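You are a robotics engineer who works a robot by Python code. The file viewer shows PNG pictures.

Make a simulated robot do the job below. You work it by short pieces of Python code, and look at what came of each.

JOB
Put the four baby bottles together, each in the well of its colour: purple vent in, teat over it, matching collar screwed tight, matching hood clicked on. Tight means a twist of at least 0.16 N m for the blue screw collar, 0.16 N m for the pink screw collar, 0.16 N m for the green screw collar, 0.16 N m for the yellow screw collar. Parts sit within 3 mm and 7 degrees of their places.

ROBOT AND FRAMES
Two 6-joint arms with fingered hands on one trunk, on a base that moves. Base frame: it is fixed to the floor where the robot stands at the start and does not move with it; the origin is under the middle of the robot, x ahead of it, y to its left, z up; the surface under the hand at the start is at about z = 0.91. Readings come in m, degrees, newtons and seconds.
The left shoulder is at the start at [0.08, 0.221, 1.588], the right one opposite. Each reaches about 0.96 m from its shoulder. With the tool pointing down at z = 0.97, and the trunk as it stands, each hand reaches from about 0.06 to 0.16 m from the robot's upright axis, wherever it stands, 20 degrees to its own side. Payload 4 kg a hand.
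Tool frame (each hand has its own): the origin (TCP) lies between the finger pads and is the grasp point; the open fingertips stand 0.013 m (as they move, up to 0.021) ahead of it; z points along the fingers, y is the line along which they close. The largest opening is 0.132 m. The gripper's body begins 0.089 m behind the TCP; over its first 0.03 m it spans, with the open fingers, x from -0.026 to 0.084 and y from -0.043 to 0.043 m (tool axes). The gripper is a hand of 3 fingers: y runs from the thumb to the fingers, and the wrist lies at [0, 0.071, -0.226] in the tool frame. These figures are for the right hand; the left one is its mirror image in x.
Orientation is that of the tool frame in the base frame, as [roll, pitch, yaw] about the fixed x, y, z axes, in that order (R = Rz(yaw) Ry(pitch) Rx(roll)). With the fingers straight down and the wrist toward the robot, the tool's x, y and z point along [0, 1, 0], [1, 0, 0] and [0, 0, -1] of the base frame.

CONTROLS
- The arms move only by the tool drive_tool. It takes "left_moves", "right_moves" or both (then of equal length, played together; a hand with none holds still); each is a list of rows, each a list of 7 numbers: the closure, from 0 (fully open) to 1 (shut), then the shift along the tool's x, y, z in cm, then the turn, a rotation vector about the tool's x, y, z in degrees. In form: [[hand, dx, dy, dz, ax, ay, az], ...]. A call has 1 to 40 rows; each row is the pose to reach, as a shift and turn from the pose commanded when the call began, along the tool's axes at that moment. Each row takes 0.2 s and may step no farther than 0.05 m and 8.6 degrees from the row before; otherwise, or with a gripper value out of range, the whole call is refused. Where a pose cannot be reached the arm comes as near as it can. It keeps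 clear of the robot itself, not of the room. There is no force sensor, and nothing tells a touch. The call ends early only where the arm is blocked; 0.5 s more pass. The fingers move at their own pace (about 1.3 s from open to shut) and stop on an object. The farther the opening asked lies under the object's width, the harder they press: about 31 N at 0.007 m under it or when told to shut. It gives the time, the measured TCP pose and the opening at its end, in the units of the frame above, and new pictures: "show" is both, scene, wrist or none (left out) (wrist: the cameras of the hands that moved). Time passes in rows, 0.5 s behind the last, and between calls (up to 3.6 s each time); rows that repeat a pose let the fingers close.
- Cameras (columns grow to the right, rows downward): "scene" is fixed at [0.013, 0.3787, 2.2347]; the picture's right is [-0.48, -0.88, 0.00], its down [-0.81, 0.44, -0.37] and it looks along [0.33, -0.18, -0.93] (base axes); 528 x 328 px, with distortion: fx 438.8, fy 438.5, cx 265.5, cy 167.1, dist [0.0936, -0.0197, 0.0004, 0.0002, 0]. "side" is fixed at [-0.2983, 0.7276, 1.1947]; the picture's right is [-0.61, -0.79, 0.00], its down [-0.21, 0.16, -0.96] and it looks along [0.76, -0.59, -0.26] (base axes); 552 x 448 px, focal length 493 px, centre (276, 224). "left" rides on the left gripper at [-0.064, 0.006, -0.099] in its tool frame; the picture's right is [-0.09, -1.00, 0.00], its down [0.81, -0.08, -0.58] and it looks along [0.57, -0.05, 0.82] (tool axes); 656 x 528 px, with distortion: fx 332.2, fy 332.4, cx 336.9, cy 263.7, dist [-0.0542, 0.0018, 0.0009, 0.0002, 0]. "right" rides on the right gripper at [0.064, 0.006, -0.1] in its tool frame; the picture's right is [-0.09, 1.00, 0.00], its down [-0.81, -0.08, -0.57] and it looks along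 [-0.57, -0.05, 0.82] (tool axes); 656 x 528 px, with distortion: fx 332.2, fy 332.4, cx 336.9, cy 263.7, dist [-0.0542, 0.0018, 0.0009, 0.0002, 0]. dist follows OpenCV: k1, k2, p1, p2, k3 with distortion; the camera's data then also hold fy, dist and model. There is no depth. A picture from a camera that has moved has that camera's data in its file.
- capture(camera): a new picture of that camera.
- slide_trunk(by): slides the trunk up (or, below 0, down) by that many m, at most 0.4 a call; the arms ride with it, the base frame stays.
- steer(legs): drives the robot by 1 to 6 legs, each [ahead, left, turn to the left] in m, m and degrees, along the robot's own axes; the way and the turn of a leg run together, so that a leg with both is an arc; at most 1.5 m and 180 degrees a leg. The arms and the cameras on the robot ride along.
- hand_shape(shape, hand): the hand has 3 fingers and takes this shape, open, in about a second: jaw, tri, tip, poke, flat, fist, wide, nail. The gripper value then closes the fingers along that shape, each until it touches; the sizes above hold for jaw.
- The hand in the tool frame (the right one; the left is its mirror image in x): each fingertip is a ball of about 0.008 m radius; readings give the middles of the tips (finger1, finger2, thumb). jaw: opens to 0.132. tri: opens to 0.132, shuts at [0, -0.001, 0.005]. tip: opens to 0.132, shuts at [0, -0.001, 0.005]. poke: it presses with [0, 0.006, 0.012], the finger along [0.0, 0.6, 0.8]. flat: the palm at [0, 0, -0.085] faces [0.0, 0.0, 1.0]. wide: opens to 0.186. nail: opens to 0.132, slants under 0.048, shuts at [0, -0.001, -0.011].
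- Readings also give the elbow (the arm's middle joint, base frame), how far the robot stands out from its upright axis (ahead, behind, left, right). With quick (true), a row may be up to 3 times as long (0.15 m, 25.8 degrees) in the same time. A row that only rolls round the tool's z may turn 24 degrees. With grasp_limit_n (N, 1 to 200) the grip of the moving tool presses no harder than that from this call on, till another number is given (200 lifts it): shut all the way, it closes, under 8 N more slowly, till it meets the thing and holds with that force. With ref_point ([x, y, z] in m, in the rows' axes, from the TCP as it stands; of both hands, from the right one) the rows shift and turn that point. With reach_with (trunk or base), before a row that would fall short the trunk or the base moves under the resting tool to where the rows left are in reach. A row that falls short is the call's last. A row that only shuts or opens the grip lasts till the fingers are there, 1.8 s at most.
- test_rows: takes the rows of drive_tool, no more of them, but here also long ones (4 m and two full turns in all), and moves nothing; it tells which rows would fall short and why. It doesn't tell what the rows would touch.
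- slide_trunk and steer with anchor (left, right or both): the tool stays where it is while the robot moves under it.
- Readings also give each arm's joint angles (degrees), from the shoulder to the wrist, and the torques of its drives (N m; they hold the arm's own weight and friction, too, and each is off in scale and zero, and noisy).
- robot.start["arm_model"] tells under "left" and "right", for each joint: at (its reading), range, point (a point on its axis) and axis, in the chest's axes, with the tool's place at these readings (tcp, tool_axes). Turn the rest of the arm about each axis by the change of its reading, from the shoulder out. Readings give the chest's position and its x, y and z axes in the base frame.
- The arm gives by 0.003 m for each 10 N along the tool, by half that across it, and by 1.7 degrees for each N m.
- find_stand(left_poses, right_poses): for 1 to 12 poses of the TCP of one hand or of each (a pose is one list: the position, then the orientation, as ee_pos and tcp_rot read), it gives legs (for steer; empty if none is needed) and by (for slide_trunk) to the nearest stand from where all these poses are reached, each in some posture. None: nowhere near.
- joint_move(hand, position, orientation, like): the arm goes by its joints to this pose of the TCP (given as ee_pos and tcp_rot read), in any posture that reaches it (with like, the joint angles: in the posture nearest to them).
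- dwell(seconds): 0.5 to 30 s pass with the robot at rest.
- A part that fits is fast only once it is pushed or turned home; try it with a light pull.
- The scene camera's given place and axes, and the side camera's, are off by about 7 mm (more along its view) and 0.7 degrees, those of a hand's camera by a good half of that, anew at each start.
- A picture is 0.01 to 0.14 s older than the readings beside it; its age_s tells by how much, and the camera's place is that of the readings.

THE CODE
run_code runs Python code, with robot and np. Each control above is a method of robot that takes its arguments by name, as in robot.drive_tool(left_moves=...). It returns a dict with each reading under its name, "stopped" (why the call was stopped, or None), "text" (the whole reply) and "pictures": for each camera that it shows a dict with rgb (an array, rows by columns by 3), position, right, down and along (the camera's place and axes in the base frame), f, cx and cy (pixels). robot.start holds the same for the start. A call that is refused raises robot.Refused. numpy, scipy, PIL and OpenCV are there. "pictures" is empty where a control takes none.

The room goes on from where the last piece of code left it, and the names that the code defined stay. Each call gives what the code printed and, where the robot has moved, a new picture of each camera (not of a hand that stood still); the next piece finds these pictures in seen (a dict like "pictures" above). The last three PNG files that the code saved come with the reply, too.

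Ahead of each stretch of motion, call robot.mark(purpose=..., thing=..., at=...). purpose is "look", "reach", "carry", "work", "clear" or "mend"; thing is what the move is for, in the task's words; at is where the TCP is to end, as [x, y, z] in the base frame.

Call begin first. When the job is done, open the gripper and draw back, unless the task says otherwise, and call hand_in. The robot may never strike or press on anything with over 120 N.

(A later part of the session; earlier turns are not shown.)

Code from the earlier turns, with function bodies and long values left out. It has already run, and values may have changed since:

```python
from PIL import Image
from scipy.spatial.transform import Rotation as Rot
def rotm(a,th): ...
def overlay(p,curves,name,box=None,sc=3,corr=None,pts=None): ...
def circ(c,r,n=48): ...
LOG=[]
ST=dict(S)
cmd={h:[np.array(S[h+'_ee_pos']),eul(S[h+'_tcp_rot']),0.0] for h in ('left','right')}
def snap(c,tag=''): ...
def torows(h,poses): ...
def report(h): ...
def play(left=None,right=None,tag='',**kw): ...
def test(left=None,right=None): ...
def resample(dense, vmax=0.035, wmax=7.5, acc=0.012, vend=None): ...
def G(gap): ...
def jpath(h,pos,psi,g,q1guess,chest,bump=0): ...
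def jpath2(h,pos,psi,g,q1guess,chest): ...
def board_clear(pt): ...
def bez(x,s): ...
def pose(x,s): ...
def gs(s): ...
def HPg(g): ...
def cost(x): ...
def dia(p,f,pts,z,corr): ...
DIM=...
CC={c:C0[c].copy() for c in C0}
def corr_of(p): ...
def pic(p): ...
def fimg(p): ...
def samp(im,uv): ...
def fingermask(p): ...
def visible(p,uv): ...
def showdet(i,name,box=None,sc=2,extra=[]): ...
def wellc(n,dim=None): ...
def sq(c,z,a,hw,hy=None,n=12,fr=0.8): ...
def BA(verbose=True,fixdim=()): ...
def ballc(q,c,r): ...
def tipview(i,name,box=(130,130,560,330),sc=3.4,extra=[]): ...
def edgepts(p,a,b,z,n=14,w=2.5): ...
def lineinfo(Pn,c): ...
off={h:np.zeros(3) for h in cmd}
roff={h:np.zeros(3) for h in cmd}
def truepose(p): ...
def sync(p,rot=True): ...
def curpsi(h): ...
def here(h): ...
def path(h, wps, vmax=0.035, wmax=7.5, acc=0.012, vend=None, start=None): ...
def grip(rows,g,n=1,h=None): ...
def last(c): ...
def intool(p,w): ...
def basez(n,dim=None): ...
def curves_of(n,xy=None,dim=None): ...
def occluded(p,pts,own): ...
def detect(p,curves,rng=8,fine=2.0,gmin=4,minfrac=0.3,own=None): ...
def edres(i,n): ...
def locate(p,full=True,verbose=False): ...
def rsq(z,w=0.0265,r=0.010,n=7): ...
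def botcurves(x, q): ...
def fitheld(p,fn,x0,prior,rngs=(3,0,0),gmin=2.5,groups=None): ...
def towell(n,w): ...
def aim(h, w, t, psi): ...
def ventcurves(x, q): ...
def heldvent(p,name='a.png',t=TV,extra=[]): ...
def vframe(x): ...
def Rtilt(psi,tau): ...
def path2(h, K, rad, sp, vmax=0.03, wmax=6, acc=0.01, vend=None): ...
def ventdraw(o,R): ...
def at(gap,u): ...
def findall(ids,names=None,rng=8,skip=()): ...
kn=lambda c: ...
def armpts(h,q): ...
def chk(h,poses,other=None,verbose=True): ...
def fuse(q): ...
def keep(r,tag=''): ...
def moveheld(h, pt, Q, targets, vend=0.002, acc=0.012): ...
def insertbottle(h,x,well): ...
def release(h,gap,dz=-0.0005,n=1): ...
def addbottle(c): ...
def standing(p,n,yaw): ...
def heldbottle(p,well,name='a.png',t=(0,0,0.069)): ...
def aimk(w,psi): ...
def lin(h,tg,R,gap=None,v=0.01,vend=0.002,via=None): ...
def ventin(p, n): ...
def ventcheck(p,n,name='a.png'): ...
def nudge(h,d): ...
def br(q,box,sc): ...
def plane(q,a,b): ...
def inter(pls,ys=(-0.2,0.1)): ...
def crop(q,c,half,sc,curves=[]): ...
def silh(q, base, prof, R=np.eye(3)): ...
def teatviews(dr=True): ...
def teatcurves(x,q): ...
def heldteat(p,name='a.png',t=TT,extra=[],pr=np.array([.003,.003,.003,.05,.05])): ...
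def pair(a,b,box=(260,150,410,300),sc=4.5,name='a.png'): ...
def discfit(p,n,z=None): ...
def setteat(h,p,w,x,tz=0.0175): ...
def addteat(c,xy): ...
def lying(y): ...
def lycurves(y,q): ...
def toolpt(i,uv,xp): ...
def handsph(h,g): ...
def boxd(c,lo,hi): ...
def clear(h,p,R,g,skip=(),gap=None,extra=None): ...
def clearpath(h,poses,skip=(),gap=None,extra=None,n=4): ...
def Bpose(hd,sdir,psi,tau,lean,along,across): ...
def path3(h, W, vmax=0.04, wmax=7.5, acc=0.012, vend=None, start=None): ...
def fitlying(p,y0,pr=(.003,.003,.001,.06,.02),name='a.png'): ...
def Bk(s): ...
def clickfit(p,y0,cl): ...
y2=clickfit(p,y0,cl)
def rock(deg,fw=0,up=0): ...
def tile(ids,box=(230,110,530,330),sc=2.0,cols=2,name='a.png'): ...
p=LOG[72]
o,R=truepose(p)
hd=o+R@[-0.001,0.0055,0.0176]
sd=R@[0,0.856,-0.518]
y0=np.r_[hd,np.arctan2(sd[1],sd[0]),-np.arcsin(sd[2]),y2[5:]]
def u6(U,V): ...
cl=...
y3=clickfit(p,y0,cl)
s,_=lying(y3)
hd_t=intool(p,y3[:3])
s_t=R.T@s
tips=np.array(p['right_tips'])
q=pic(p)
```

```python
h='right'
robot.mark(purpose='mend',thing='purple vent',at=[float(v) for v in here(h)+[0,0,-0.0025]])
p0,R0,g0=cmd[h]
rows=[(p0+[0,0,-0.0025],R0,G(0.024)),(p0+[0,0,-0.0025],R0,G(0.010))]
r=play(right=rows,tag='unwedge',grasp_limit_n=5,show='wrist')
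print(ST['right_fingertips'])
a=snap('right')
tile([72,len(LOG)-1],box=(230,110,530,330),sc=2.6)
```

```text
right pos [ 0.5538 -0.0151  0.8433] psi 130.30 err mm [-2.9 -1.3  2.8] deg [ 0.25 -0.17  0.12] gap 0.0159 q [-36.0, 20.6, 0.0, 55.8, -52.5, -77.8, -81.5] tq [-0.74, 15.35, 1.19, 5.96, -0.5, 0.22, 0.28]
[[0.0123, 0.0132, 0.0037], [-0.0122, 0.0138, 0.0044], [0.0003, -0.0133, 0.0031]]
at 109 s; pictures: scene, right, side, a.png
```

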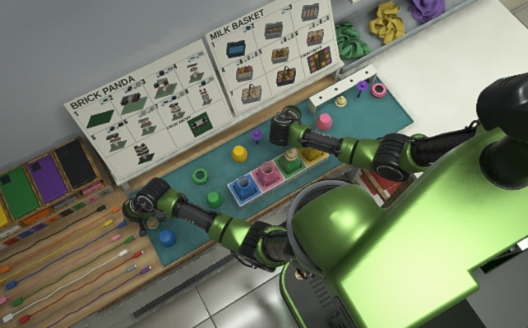

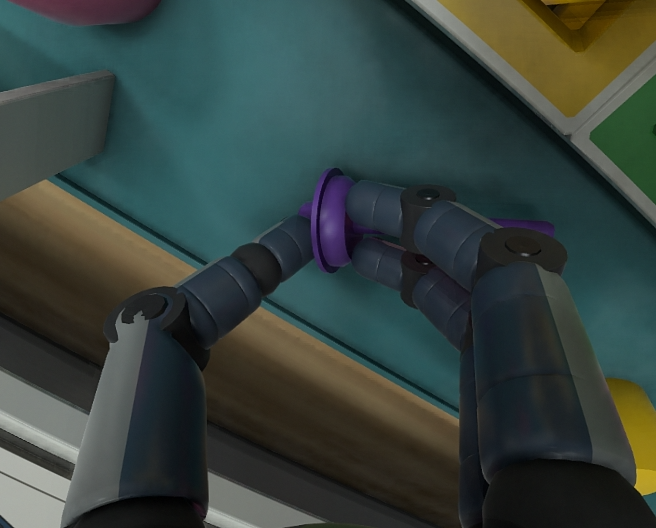

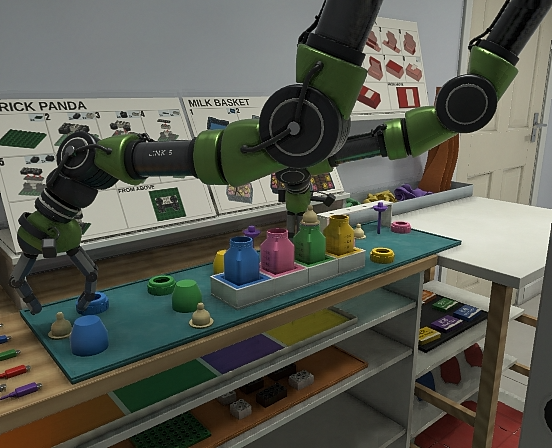

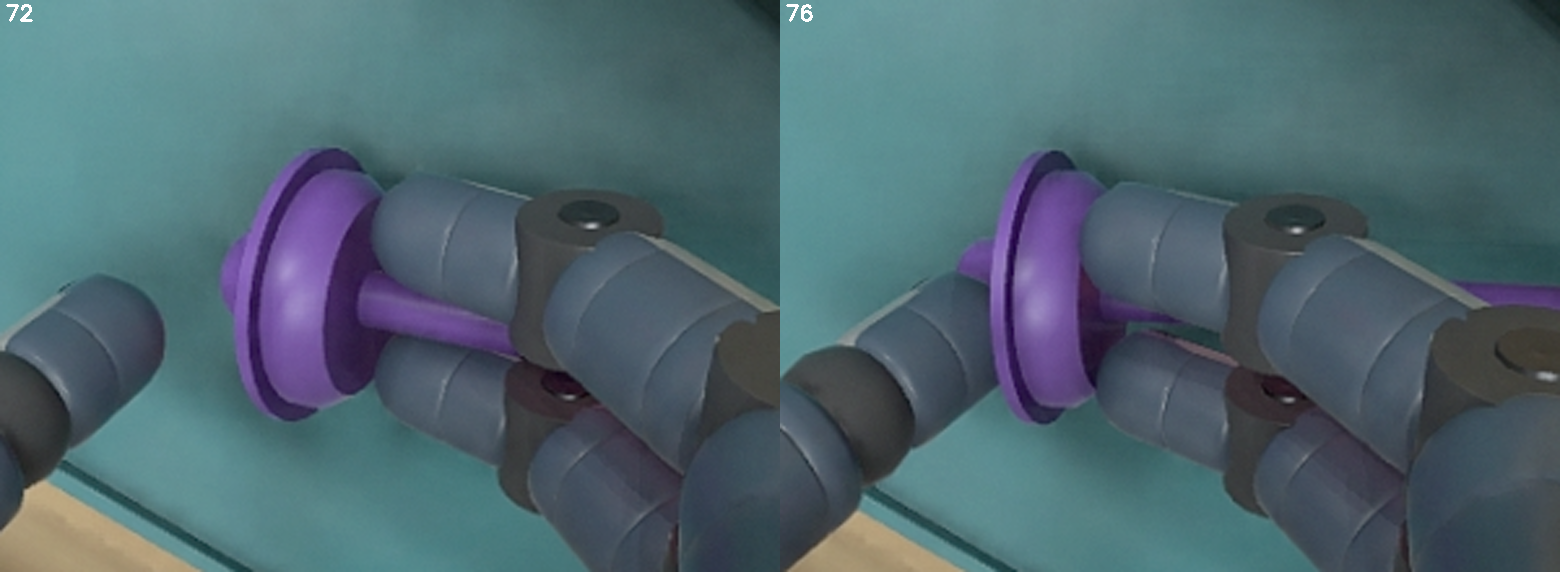

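```python
p=LOG[-1]; locate(p,False)
o,R=truepose(p)
def u26(U,V): return np.array([230+(U-780+.5)/2.6-.5,110+(V+.5)/2.6-.5])
cl={'c':{(DIM['vr'],0.0):[u26(*a) for a in [(990,290),(993,350),(1005,400),(995,230),(1010,183),(1030,155)]],
         (DIM['vr'],0.002):[u26(*a) for a in [(1002,290),(1005,360),(1020,410),(1035,423),(1008,230),(1025,180),(1052,151)]],
         (y2[6],y2[5]):[u26(*a) for a in [(1078,300),(1078,350),(1088,395)]]},
    's':[u26(1112,304),u26(1500,293),u26(1550,296)]}
y0=y3.copy(); y0[4]=0
y4=clickfit(p,y0,cl); s,_=lying(y4); hd_t=intool(p,y4[:3]); s_t=R.T@s
print('head',y4[:3],np.degrees(y4[3:5]),'tool',hd_t,s_t)
tips=np.array(p['right_tips'])
for t in tips:
    r=t-hd_t; a=r@s_t; print('along',round(a,4),'perp',np.round(r-a*s_t,4))
q=pic(p)
overlay(q,lycurves(y4,q)+[ballc(q,o+R@t,r) for t,r in zip(tips,(.008,.008,.009))],'a.png',(250,140,580,300),4.5);
```

```text
pic 76 PC [0. 0. 0.] [0. 0. 0.] used [] dropped []
right true [ 0.5542 -0.0152  0.8434] off mm [-2.6 -1.4  2.9] rot [ 0.25 -0.14  0.15]
[0.8 0.3 0.2 0.8 1.2 0.6 0.3 1.2 0.8 1.8 0.3 1.2 1.9 0.2 1.5 3.1 2.3 1.4 0.3]
head [ 0.5566 -0.0176  0.8303] [134.6562  -4.9919] tool [-0.0001 -0.0009  0.0135] [ 0.0726  0.9582 -0.2769]
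along 0.0171 perp [ 0.0112 -0.0023 -0.0051]
along 0.0157 perp [-0.0132 -0.0004 -0.0048]
along -0.009 perp [ 0.0011 -0.0038 -0.0129]
at 109 s; pictures: a.png
```

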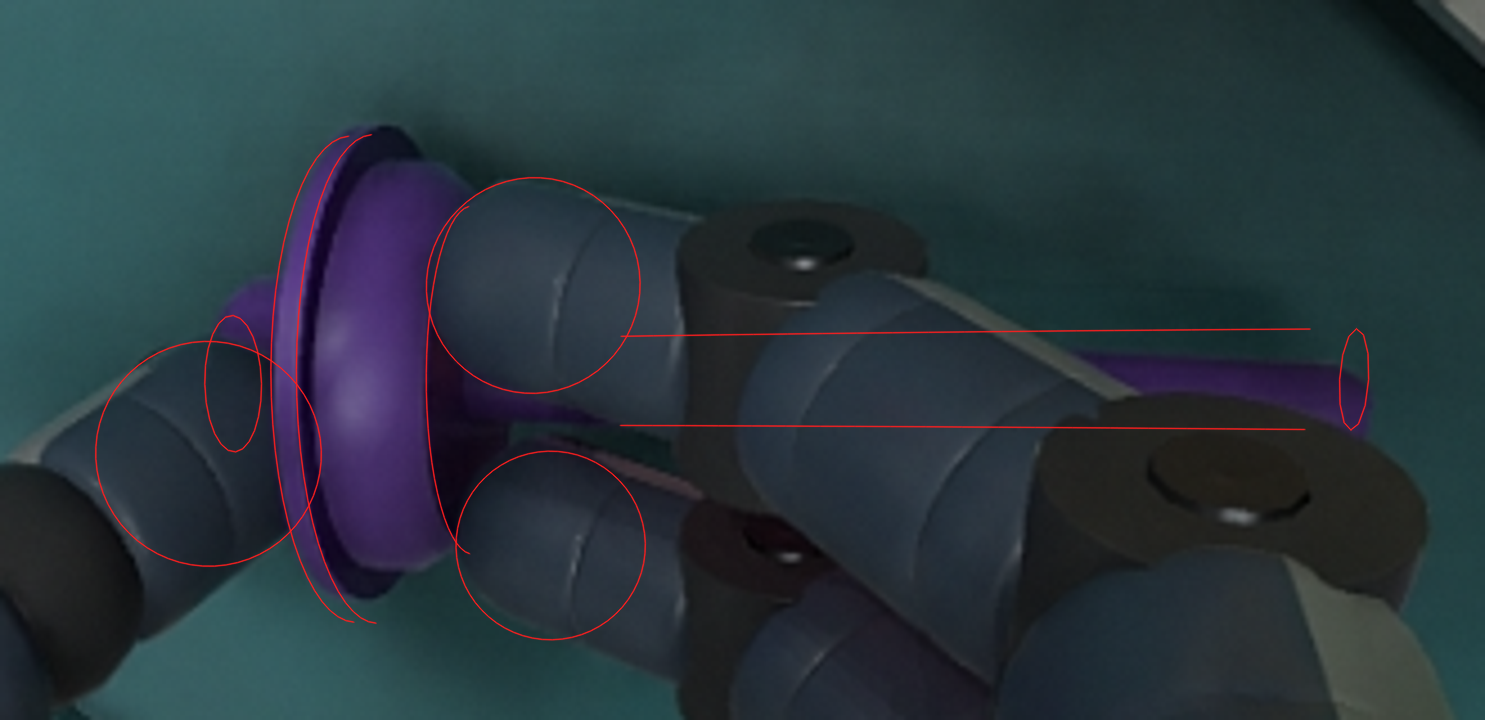

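```python
h='right'
yl=np.r_[0.552,-0.012,DIM['Z0']+0.020,np.radians(132),np.radians(12.6),y2[5:]]; sd,_=lying(yl)
pg,Rg=Bpose(yl[:3],sd,132,-21,0,-0.0016,0.008)
o=here(h); Rn=Rot.from_rotvec(roff[h]).as_matrix()@cmd[h][1]
rows=[(cmd[h][0]+[0,0,0.0015],cmd[h][1],G(0.030))]
rows+=path3(h,[(o+[-0.001,0.001,0.002],Rtilt(130.5,3),G(0.046),0.003,0.03),(pg,Rg,G(0.048),0,0.03)],start=rows[-1],wmax=7)
print(len(rows),pg); chk(h,rows); clearpath(h,rows)
for ps in rows:
    Rr=ps[1]; gp=0.132*(1-ps[2]); print(np.round(ps[0]+off[h]+Rr@[0,0.008+gp/2,0.005]-yl[:3],4),np.round(ps[0]+off[h]+Rr@[0,-0.009-gp/2,0.004]-yl[:3],4))
```

```text
15 [ 0.5526 -0.0127  0.8414]
right 15 rows; joint margin 38 at 0 arm gap 0.232 q end [ -22.   27.    0.   50.  -19.  -71. -104.]
clear mm [('mat', 8.0), ('bot@y', 13.9), ('wells', 22.4), ('shelf', 34.6)]
[-0.0118  0.0133  0.0066] [ 0.0179 -0.0217  0.0167]
[-0.0132  0.0149  0.0071] [ 0.0187 -0.0227  0.0164]
[-0.0153  0.0174  0.008 ] [ 0.02   -0.0243  0.0157]
[-0.0166  0.0188  0.0087] [ 0.0207 -0.0251  0.0149]
[-0.0175  0.0198  0.0094] [ 0.0211 -0.0255  0.0139]
[-0.0182  0.0206  0.0102] [ 0.0214 -0.0258  0.0127]
[-0.0187  0.0212  0.011 ] [ 0.0216 -0.0259  0.0115]
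[-0.0192  0.0217  0.0117] [ 0.0217 -0.0259  0.0102]
[-0.0195  0.022   0.0125] [ 0.0217 -0.0258  0.0089]
[-0.0198  0.0223  0.0133] [ 0.0217 -0.0256  0.0076]
[-0.02    0.0225  0.0141] [ 0.0216 -0.0253  0.0061]
[-0.0202  0.0228  0.0155] [ 0.0213 -0.0247  0.0037]
[-0.0204  0.0229  0.0174] [ 0.0208 -0.0238  0.0003]
[-0.0205  0.0229  0.0187] [ 0.0204 -0.023  -0.002 ]
[-0.0205  0.0229  0.0193] [ 0.0202 -0.0227 -0.003 ]
at 109 s; pictures: none, as the robot has not moved
```

```python
rows=[(cmd[h][0]+[0,0,0.0015],cmd[h][1],G(0.030))]
rows+=path3(h,[(o+[-0.001,0.001,0.002],Rtilt(130.5,3),G(0.046),0,0.03),(pg,Rg,G(0.048),0,0.03)],start=rows[-1],wmax=7,acc=0.02)
print(len(rows)); clearpath(h,rows)
robot.mark(purpose='mend',thing='purple vent',at=[float(v) for v in pg])
r=play(right=rows,tag='layflat',show='wrist')
p=snap('right'); locate(p,False)
y5=fitlying(p,yl)
```

```text
9
clear mm [('mat', 8.0), ('bot@y', 13.9), ('wells', 22.0), ('shelf', 34.6)]
right pos [ 0.5527 -0.0129  0.8402] psi 131.72 err mm [-2.5 -1.6  1.7] deg [ 0.04 -0.06 -0.05] gap 0.0472 q [-22.3, 24.6, 0.0, 54.3, -18.9, -73.1, -104.9] tq [-0.42, 16.55, 2.0, 6.88, 0.04, 0.04, -0.01]
pic 78 PC [0. 0. 0.] [0. 0. 0.] used [] dropped []
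right true [ 0.5526 -0.0126  0.8414] off mm [-2.6 -1.3  2.9] rot [-0.   -0.08 -0.  ]
fit rms px [(0, 30, 0.16), (1, 23, 0.26), (2, 26, 0.26), (3, 5, 1.0), (4, 6, 0.57)]
head [ 0.5543 -0.0095  0.8264] heading, drop [130.415   12.0353] in tool [-0.0035 -0.0043  0.0144] [-0.0252  0.8395  0.5428]
at 111 s; pictures: scene, right, side, a.png
```

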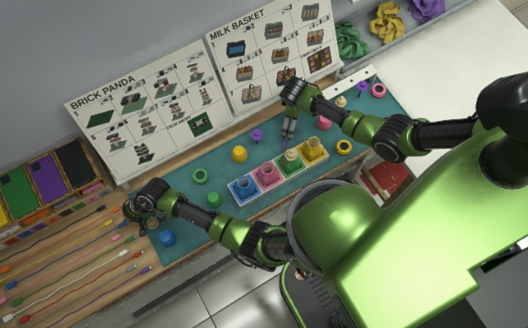

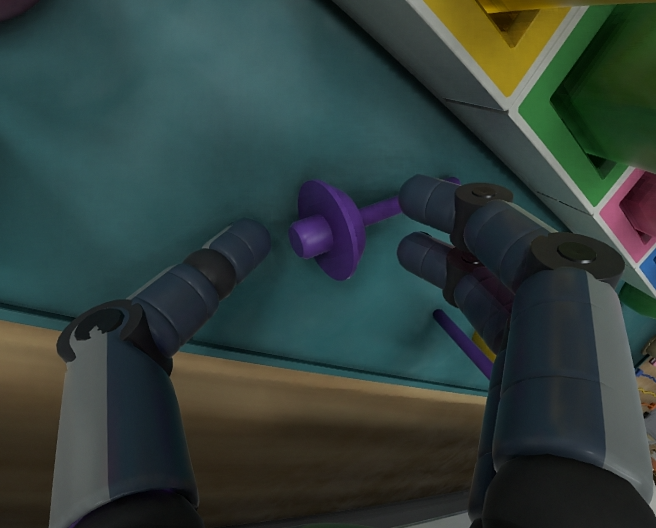

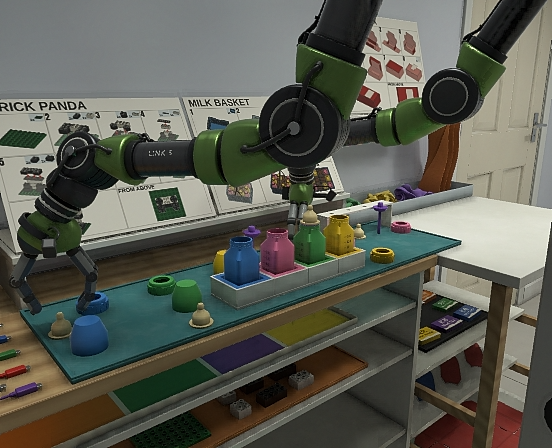

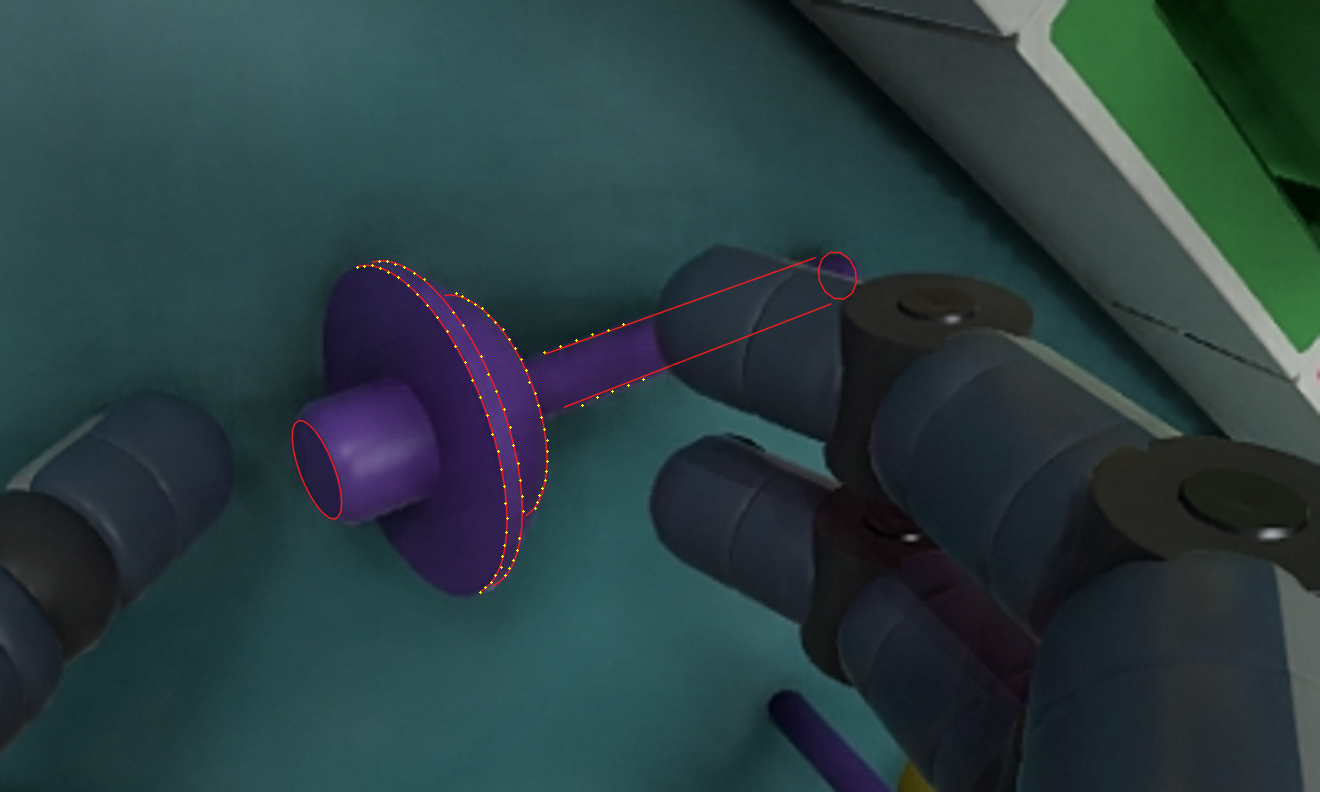

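```python
y0=y5.copy(); y0[2]=0.8278; y6=fitlying(p,y0,pr=(.003,.003,.0001,.06,.02),name=None)
sd,_=lying(y6); HD=np.degrees(y6[3])
pg,Rg=Bpose(y6[:3],sd,HD,-21,0,-0.0019,0.0003); pg=pg+Rg[:,1]*0.0012
rows=lin(h,pg,Rg,0.030,v=0.005,via=0.8)
print(pg,len(rows)); clearpath(h,rows)
robot.mark(purpose='mend',thing='purple vent',at=[float(v) for v in pg])
r=play(right=rows,tag='pre53',show='wrist')
p=snap('right'); locate(p,False)
y7=fitlying(p,y6,pr=(.003,.003,.002,.06,.02))
def relv(p,y):
    o,R=truepose(p); s,Rv=lying(y); up=Rv[:,1]*np.sign(Rv[2,1])
    for n,t in zip(('f1','f2','th'),p[p['cam']+'_tips']):
        r=o+R@t-y[:3]; print(n,'along %.4f up %.4f side %.4f'%(r@s,r@up,r@Rv[:,0]),'z over mat %.4f'%((o+R@t)[2]-DIM['Z0']))
relv(p,y7)
```

```text
fit rms px [(0, 30, 0.29), (1, 22, 0.41), (2, 24, 0.29), (3, 6, 0.84), (4, 6, 0.74)]
head [ 0.5543 -0.0104  0.8277] heading, drop [130.0057  12.4357] in tool [-0.0028 -0.0044  0.013 ] [-0.0322  0.8355  0.5485]
[ 0.5554 -0.0118  0.8332] 3
clear mm [('mat', 3.0), ('wells', 29.5), ('shelf', 29.5), ('board', 41.9)]
right pos [ 0.5564 -0.0114  0.8334] psi 129.94 err mm [-1.7 -0.9  3.1] deg [ 0.14 -0.09 -0.11] gap 0.0324 q [-22.2, 25.6, 0.0, 51.2, -19.0, -71.7, -102.6] tq [-1.28, 17.8, 0.81, 6.63, -0.12, 0.17, 0.06]
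pic 80 PC [0. 0. 0.] [0. 0. 0.] used [] dropped []
right true [ 0.5555 -0.012   0.8333] off mm [-2.5 -1.5  3. ] rot [ 0.11 -0.04 -0.05]
fit rms px [(0, 30, 0.16), (1, 20, 0.2), (2, 11, 0.21)]
head [ 0.5546 -0.0094  0.8256] heading, drop [130.5531  11.6632] in tool [-0.0009 -0.0004  0.0082] [0.0103 0.8408 0.5413]
f1 along 0.0177 up 0.0155 side 0.0126 z over mat 0.0283
f2 along 0.0169 up 0.0149 side -0.0111 z over mat 0.0278
th along -0.0225 up -0.0087 side 0.0010 z over mat 0.0127
at 112 s; pictures: scene, right, side, a.png
```

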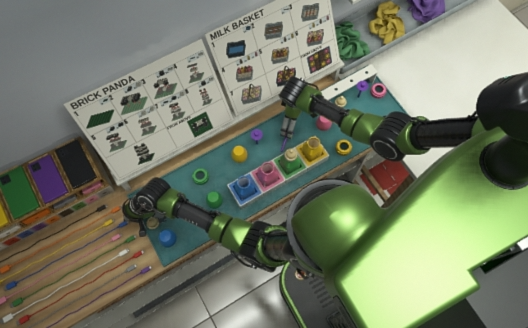

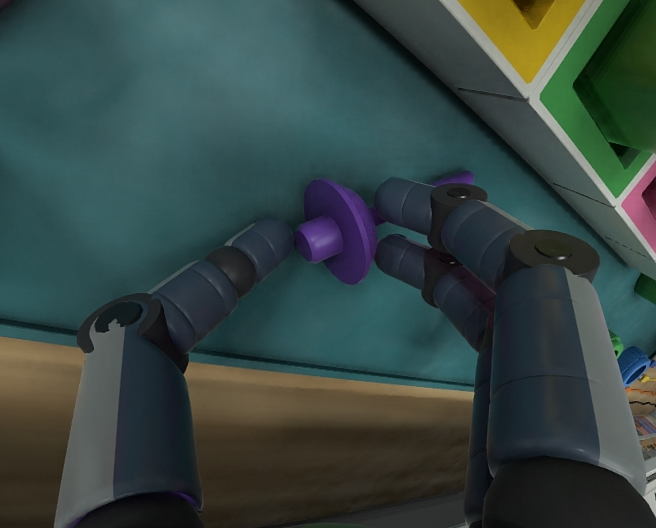

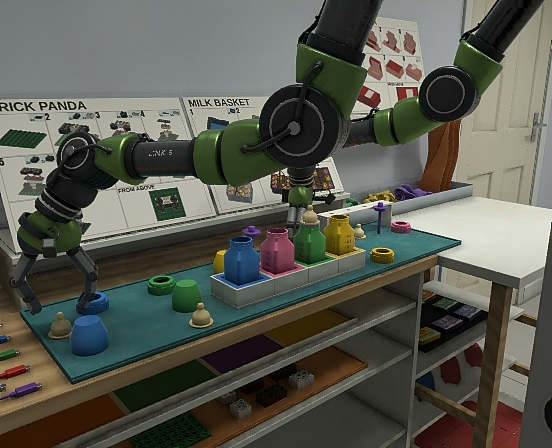

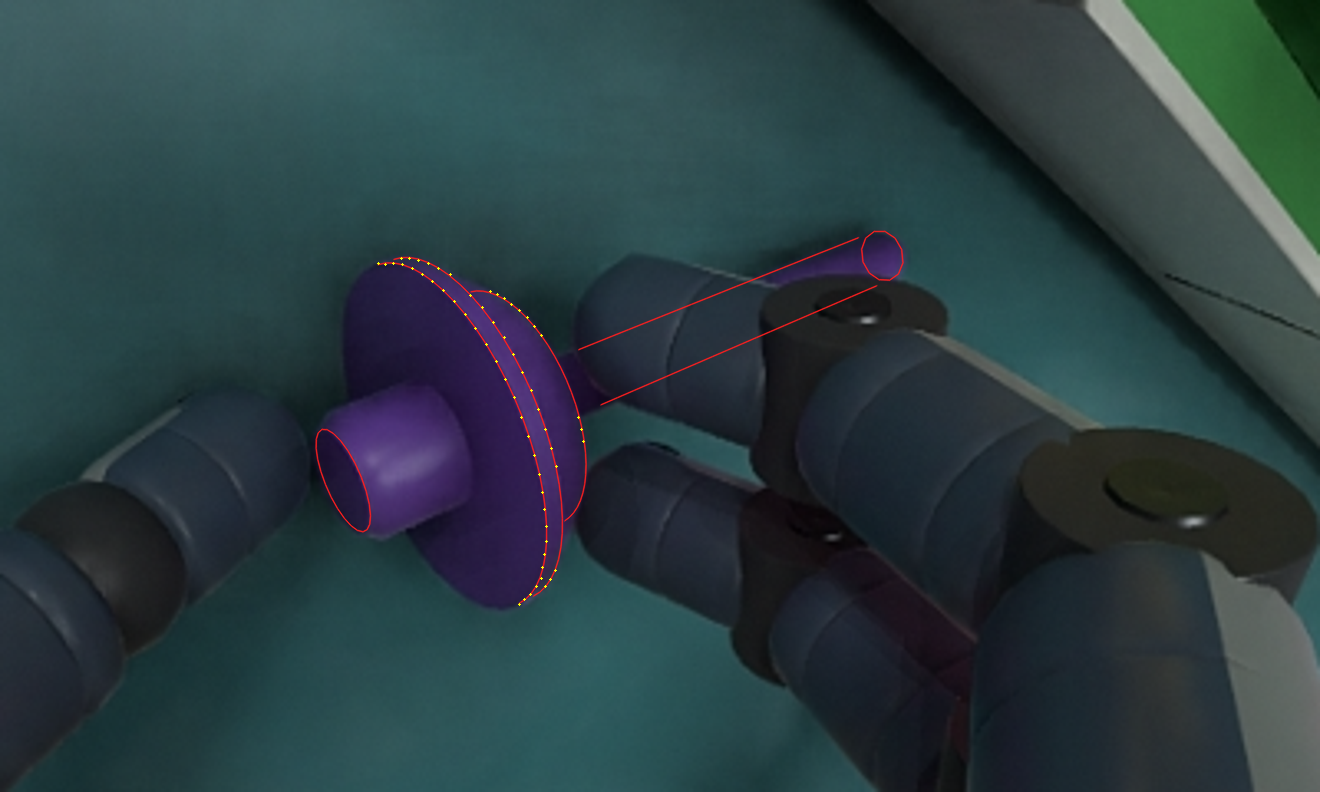

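```python
pl=LOG[21]; o,R=truepose(pl); hd=o+R@[0,0.0015,0.0039]; sd=R@[0,0.797,0.603]
y0=np.r_[hd,np.arctan2(sd[1],sd[0]),-np.arcsin(sd[2]),y2[5:]]
yL=fitlying(pl,y0,pr=(.004,.004,.004,.1,.1),name=None); relv(pl,yL)
imL=overlay(pic(pl),lycurves(yL,pic(pl))+[ballc(pic(pl),o+R@t,r) for t,r in zip(np.array(pl['left_tips']),(.008,.008,.009))],None,(224,150,434,320),4)
o,R=truepose(p)
y7b=fitlying(p,y7,pr=(.004,.004,.004,.1,.1),name=None); relv(p,y7b)
imR=overlay(pic(p),lycurves(y7b,pic(p))+[ballc(pic(p),o+R@t,r) for t,r in zip(np.array(p['right_tips']),(.008,.008,.009))],None,(240,150,450,320),4)
Image.fromarray(np.clip((np.hstack([imL[:,::-1],imR])/255.)**0.75*300,0,255).astype(np.uint8)).save('a.png')
print(CC)
```

```text
fit rms px [(0, 15, 0.24), (1, 4, 0.76), (2, 1, 0.81), (3, 6, 0.39), (4, 2, 1.04)]
head [0.559  0.2522 0.8788] heading, drop [-135.8248   36.0457] in tool [0.0052 0.0023 0.0075] [-0.0154  0.8068  0.5907]
f1 along 0.0112 up 0.0127 side -0.0167 z over mat 0.0736
f2 along 0.0132 up 0.0127 side 0.0070 z over mat 0.0725
th along -0.0205 up -0.0088 side -0.0056 z over mat 0.0748
fit rms px [(0, 30, 0.17), (1, 20, 0.2), (2, 11, 0.19)]
head [ 0.5546 -0.0093  0.8254] heading, drop [130.6378  11.5204] in tool [-0.001  -0.0003  0.0084] [0.0118 0.8421 0.5392]
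f1 along 0.0176 up 0.0156 side 0.0126 z over mat 0.0283
f2 along 0.0168 up 0.0149 side -0.0111 z over mat 0.0278
th along -0.0227 up -0.0085 side 0.0011 z over mat 0.0127
{'scene': array([ 0.002 ,  0.0071, -0.0103, -0.0196, -0.0013,  0.0072]), 'side': array([ 0.0115, -0.0013,  0.0026, -0.0041, -0.0022, -0.0025]), 'left': array([-0.0014,  0.0002, -0.0028, -0.0019,  0.001 , -0.0053]), 'right': array([ 0.0011,  0.0015,  0.0015, -0.0105,  0.003 ,  0.0011])}
at 112 s; pictures: a.png
```

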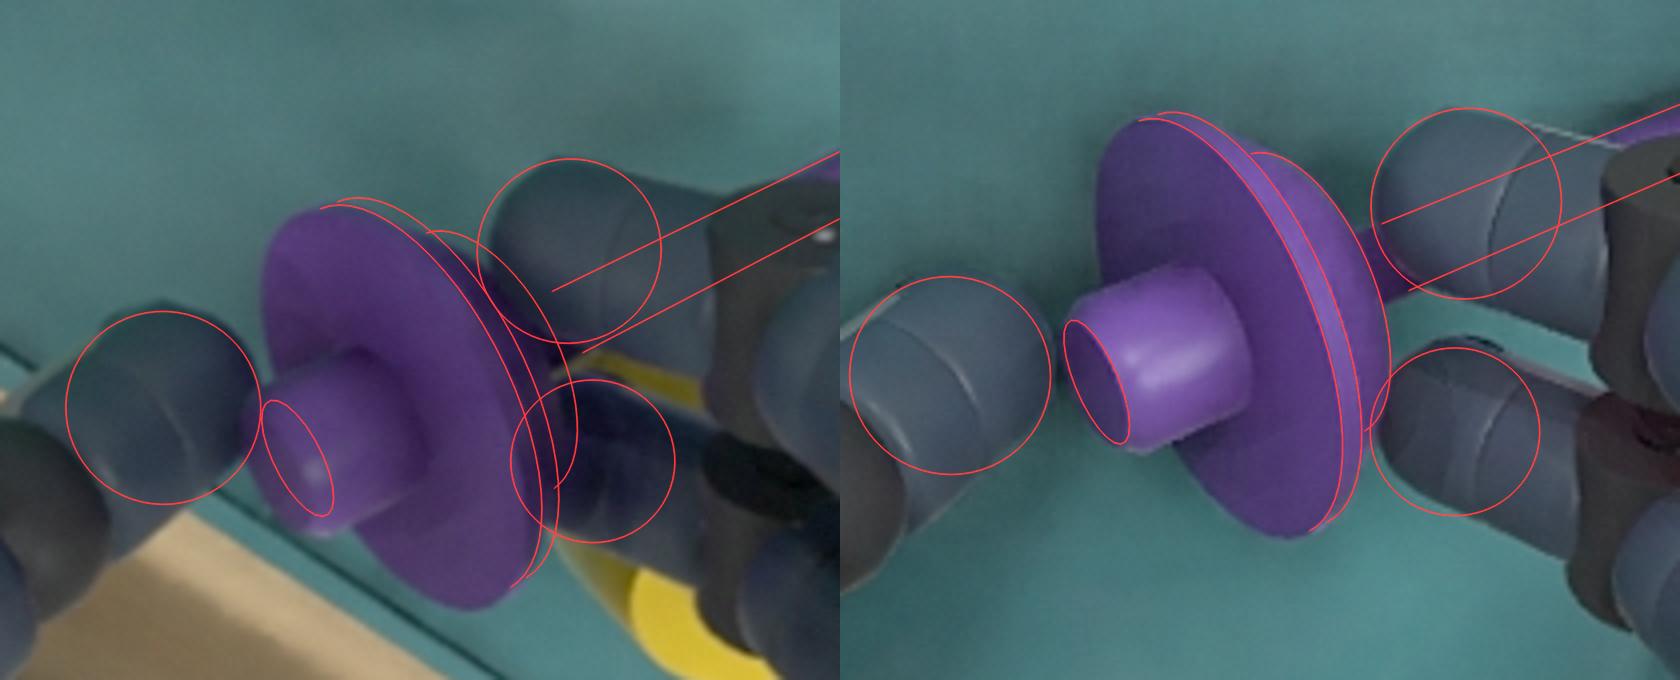

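```python
p0,R0,g0=cmd[h]; R1=R0@rotm([1,0,0],np.radians(-1.5)); piv=p0+R0@[0,0,0.0045]
p1=piv-R1@[0,0,0.0045]+[0,0,-0.0021]
rows=[(p1,R1,g0),(p1,R1,g0),(p1,R1,G(0.010))]
robot.mark(purpose='mend',thing='purple vent',at=[float(v) for v in p1+off[h]])
r=play(right=rows,tag='grip53',grasp_limit_n=5,show='wrist')
print(ST['right_fingertips'])
p=snap('right'); locate(p,False)
y8=fitlying(p,y7,pr=(.003,.003,.002,.08,.08)); relv(p,y8)
```

```text
right pos [ 0.5556 -0.0123  0.83  ] psi 129.94 err mm [-2.5 -1.7  1.8] deg [-0.02 -0.22 -0.11] gap 0.0165 q [-21.6, 26.1, 0.0, 49.8, -17.7, -70.9, -103.3] tq [-0.58, 17.41, 1.52, 7.07, 0.01, 0.14, 0.13]
[[0.0123, 0.0162, 0.0045], [-0.0121, 0.0141, 0.0049], [0.0006, -0.0141, 0.0029]]
pic 82 PC [0. 0. 0.] [0. 0. 0.] used [] dropped []
right true [ 0.5551 -0.0121  0.8304] off mm [-3.1 -1.4  2.2] rot [-0.04 -0.21 -0.04]
fit rms px [(0, 8, 0.25), (1, 7, 0.32), (3, 3, 0.52), (4, 5, 0.44)]
head [ 0.5545 -0.0124  0.8348] heading, drop [131.0882  11.0928] in tool [ 0.0007  0.0018 -0.0041] [0.0195 0.8339 0.5516]
f1 along 0.0170 up 0.0008 side 0.0113 z over mat 0.0235
f2 along 0.0150 up -0.0007 side -0.0131 z over mat 0.0223
th along -0.0094 up -0.0146 side 0.0001 z over mat 0.0134
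at 114 s; pictures: scene, right, side, a.png
```

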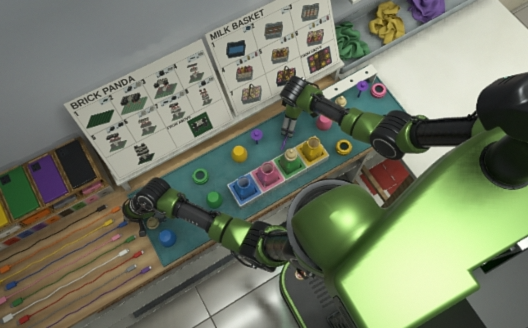

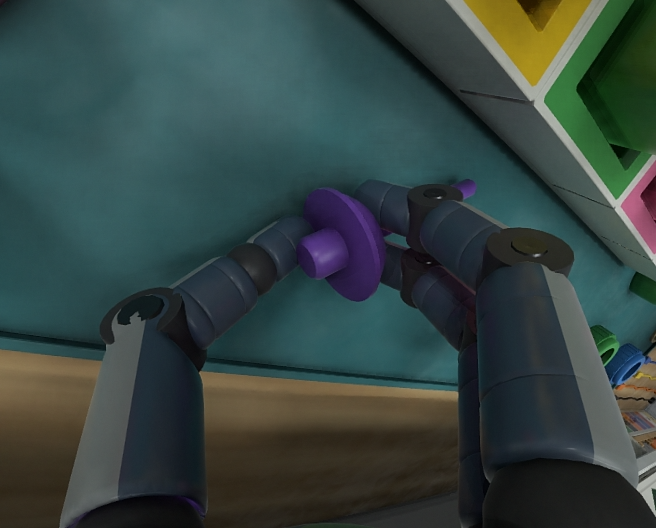

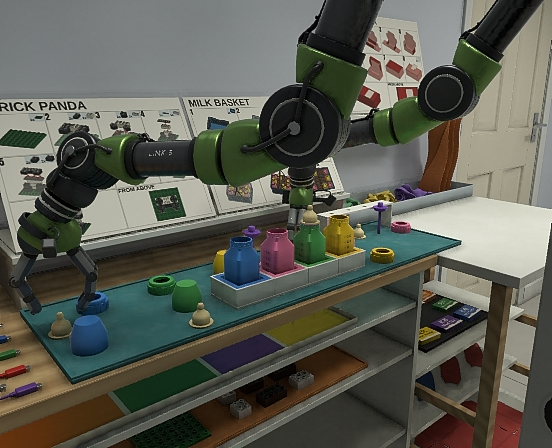

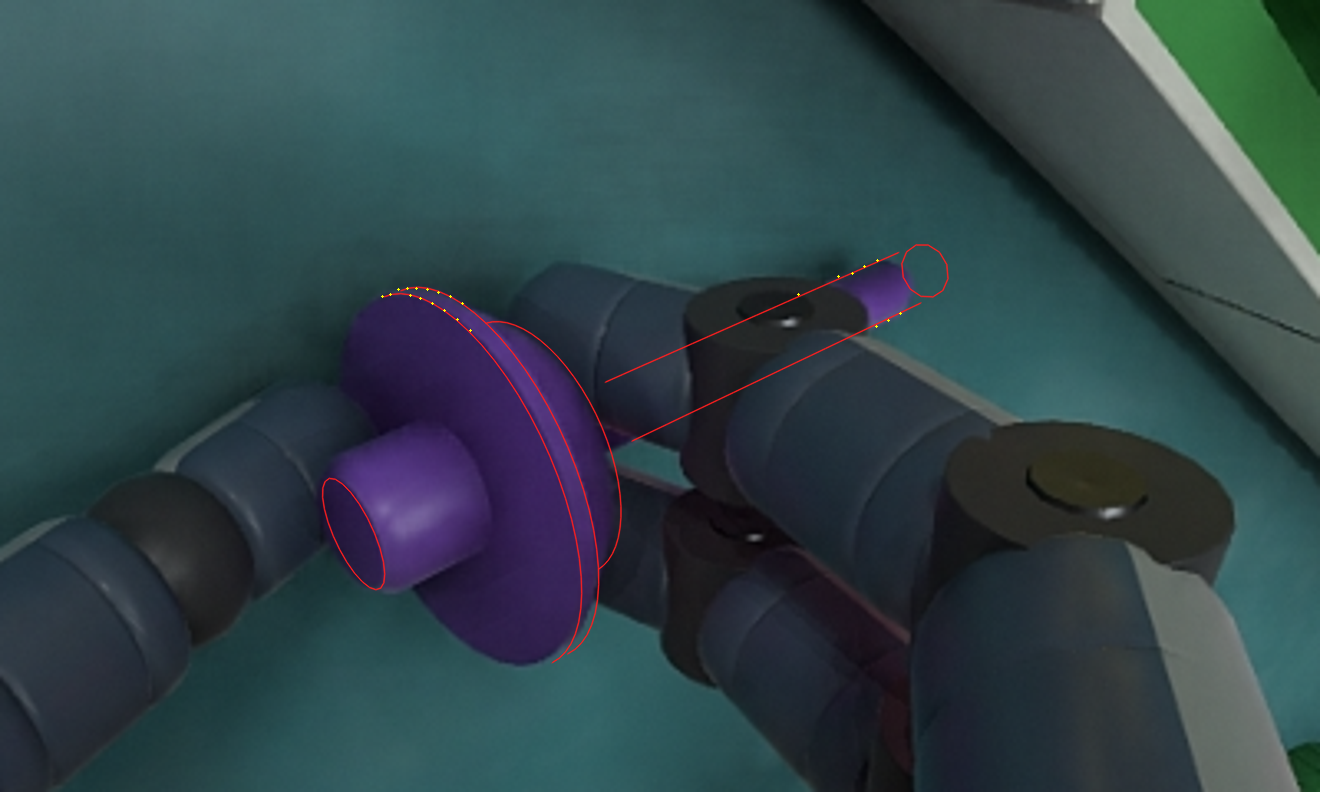

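```python
def u33(U,V): return np.array([200+(U+.5)/3.3-.5,100+(V+.5)/3.3-.5])
def lycurves2(y,q,rs=0.004):
    s,R=lying(y); T=lambda a:np.array(a)@R.T+y[:3]; c=R.T@(q['position']-y[:3]); n=np.array([-c[1],c[0],0]); n/=np.linalg.norm(n); a0=np.arctan2(c[1],c[0])
    arc=lambda r,z,w,N=30:T(np.c_[r*np.cos(a0+np.linspace(-w,w,N)),r*np.sin(a0+np.linspace(-w,w,N)),np.full(N,z)])
    return [arc(DIM['vr'],0,3.1,70),arc(DIM['vr'],0.002,1.4),arc(y[6],y[5],1.4)]+[T(k*rs*n+np.outer(np.linspace(0.022,0.073,30),[0,0,1])) for k in (1,-1)]+[T(circ([0,0,y[7]],rs,12)),T(circ([0,0,-0.0123],0.006,24))]
def fitl2(p,y0,pr=(.004,.004,.004,.1,.1),name='a.png',rngs=(3,1,0),box=(230,130,520,330),sc=5):
    y0=np.array(y0); fn=lambda x,q:lycurves2(np.r_[x,y0[5:]],q)[:5]
    x,cs,E=fitheld(p,fn,y0[:5],np.array(pr),rngs=rngs,groups=[[0,1,2],[3,4]],gmin=2); y=np.r_[x,y0[5:]]; s,_=lying(y); st=truepose(p)[1].T@s
    print('head',x[:3],'heading, drop',np.degrees(x[3:]),'in tool',intool(p,x[:3]),st,'angle %.1f'%np.degrees(np.arccos(st[2])))
    if name:
        q=pic(p); q=dict(q,rgb=np.clip((q['rgb']/255.)**0.7*320,0,255).astype(np.uint8)); overlay(q,lycurves2(y,q),name,box,sc,None,E)
    return y
cl={'c':{(DIM['vr'],0.0):[u33(*a) for a in [(342,360),(352,320),(380,297),(350,400),(425,600),(470,645),(520,665),(555,658)]],
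         (DIM['vr'],0.002):[u33(*a) for a in [(420,288),(460,303)]]},
    's':[u33(895,287)]}
y0=y8.copy(); y0[4]+=0.08
y9=clickfit(p,y0,cl)
y9=fitl2(p,y9); relv(p,y9)
```

```text
[0.8 0.9 0.3 1.5 0.5 0.2 0.7 0.5 0.2 0.1 0.1]
fit rms px [(0, 30, 0.17), (1, 7, 0.24), (3, 4, 0.12), (4, 7, 0.37)]
head [ 0.5553 -0.0126  0.8336] heading, drop [128.3448  14.0774] in tool [ 0.0002  0.0008 -0.0032] [-0.0271  0.8038  0.5943] angle 53.5
f1 along 0.0167 up 0.0029 side 0.0126 z over mat 0.0235
f2 along 0.0159 up 0.0015 side -0.0118 z over mat 0.0223
th along -0.0083 up -0.0138 side 0.0001 z over mat 0.0134
at 114 s; pictures: a.png
```

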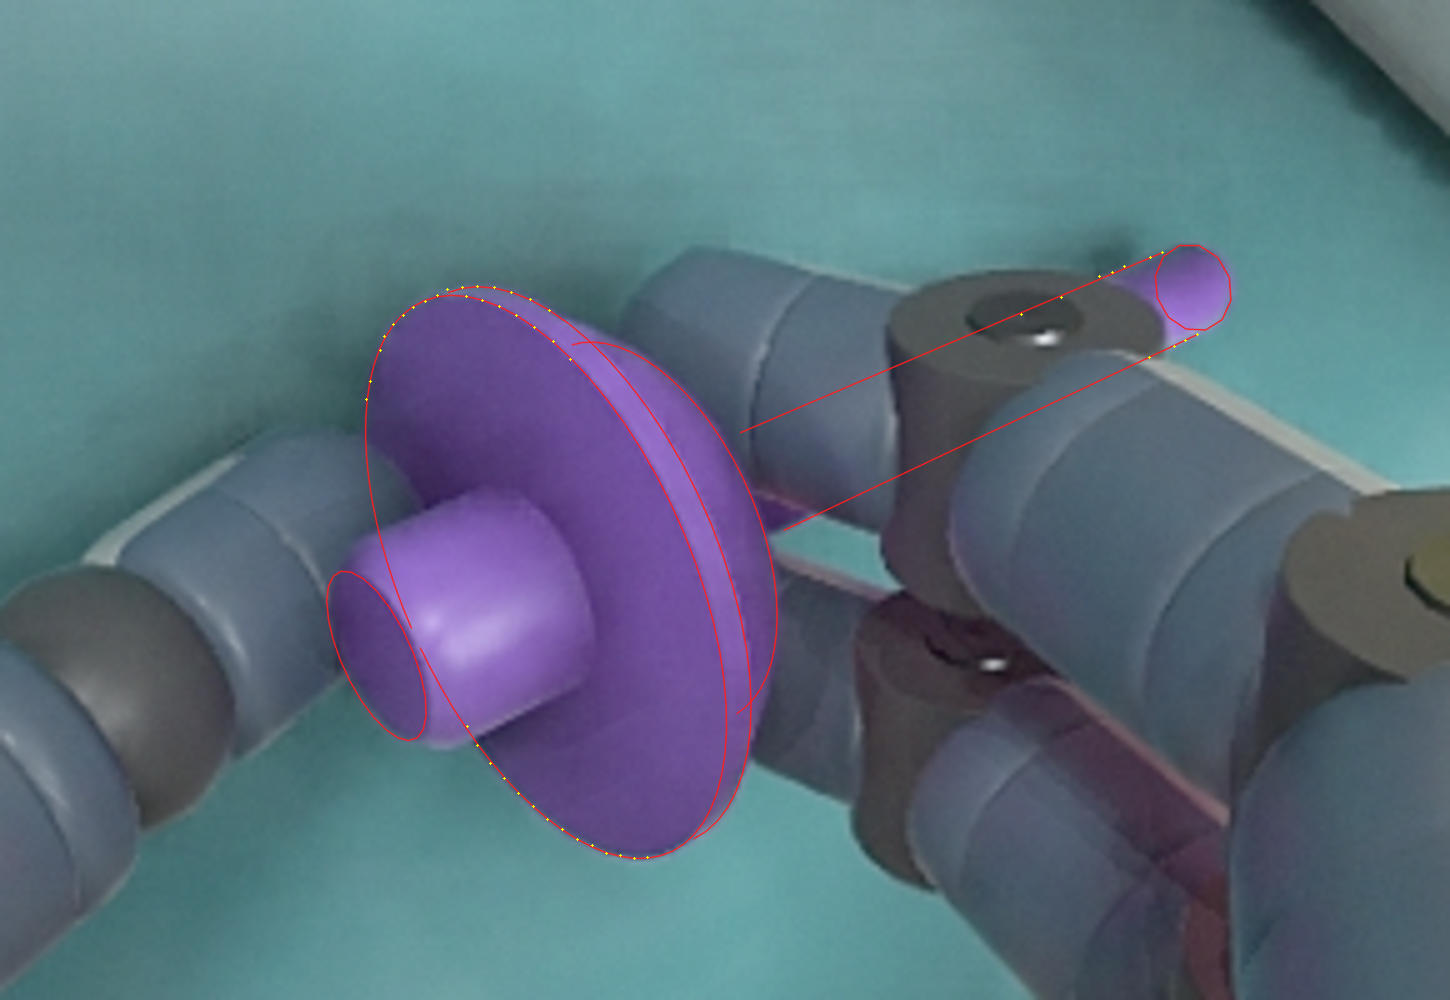

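```python
import time
XS=[0.008,0.0186,0.0282,0.042,0.05,0.074]
def fsph(yf,yt):
    # planar hand spheres (batch): y,z in tool, x, radius, count
    B=len(yf); out=[]
    d=np.interp(yf,XS,[.026,.0347,.0426,.0527,.0588,.076]); e=np.interp(yf,XS,[.039,.0448,.0501,.0555,.0578,.066])
    for s in (0,.17,.34,.5,.67,.84,1): out.append(np.c_[yf+s*(d-yf),np.full(B,.005-.018*s),np.full(B,.012),np.full(B,.0082+.0006*s),np.full(B,2 if s==0 else 1.)])
    for s in (.25,.5): out.append(np.c_[d+s*(e-d),np.full(B,-.013-.031*s),np.full(B,.012),np.full(B,.0095),np.full(B,1.)])
    d=yt+np.interp(yt,XS,[.014,.012,.0095,.007,.005,0])
    for s in (0,.25,.5,.75,1): out.append(np.c_[-(yt+s*(d-yt)),np.full(B,.004-.017*s),np.zeros(B),np.full(B,.009+.0005*s),np.full(B,1 if s==0 else .5)])
    return np.stack(out,1)
def botsph():
    S=[]
    for t in np.radians(np.arange(0,181,20)): S.append((0.0196*np.cos(t),-0.0013,0.0196*np.sin(t),0.0013,0.5 if abs(np.sin(t))<.01 else 1))
    for sg in (1,-1):
        for z in (-0.0045,-0.008,-0.012,-0.016): S.append((sg*0.0196,z,0,0.0013,.5))
        S.append((sg*(0.024+0.5),-0.055,0,0.5,1))
    return np.array(S)
PIECES=[[(0.0062,-0.0120),(0.0062,0.0)],[(0.0205,0),(0.0205,0.002)],[(0.0175,0.002),(0.0175,0.0055),(0.0144,0.0088)],[(0.0041,0.0088),(0.0041,0.075)]]
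def sdfpiece(rho,a,P):
    V=np.array([(-1,P[0][1])]+list(P)+[(-1,P[-1][1])]); best=np.full(rho.shape,9.); nr=np.zeros(rho.shape); na=np.zeros(rho.shape); ins=np.full(rho.shape,-9.); ir=nr.copy(); ia=nr.copy()
    for p_,q_ in zip(V[:-1],V[1:]):
        e=q_-p_; L2=e@e; t=np.clip(((rho-p_[0])*e[0]+(a-p_[1])*e[1])/L2,0,1); dr=rho-p_[0]-t*e[0]; da=a-p_[1]-t*e[1]; d=np.sqrt(dr*dr+da*da)+1e-12
        m=d<best; best=np.where(m,d,best); nr=np.where(m,dr/d,nr); na=np.where(m,da/d,na)
    return best,nr,na
GR=np.arange(0,0.036,5e-5); GA=np.arange(-0.026,0.089,5e-5)
def tables(PIECES):
    r,a=np.meshgrid(GR,GA,indexing='ij'); return np.stack([np.stack(sdfpiece(r,a,P),-1) for P in PIECES],2).astype(np.float32)
TAB=tables(PIECES); print(TAB.shape)
import shutil; print(shutil.which('gcc'),shutil.which('cc'))
try:
    import numba; print('numba')
except Exception as e: print('no numba')
import os; print(os.cpu_count())
```

```text
(720, 2300, 4, 3)
None None
no numba
2
at 114 s; pictures: none, as the robot has not moved
```

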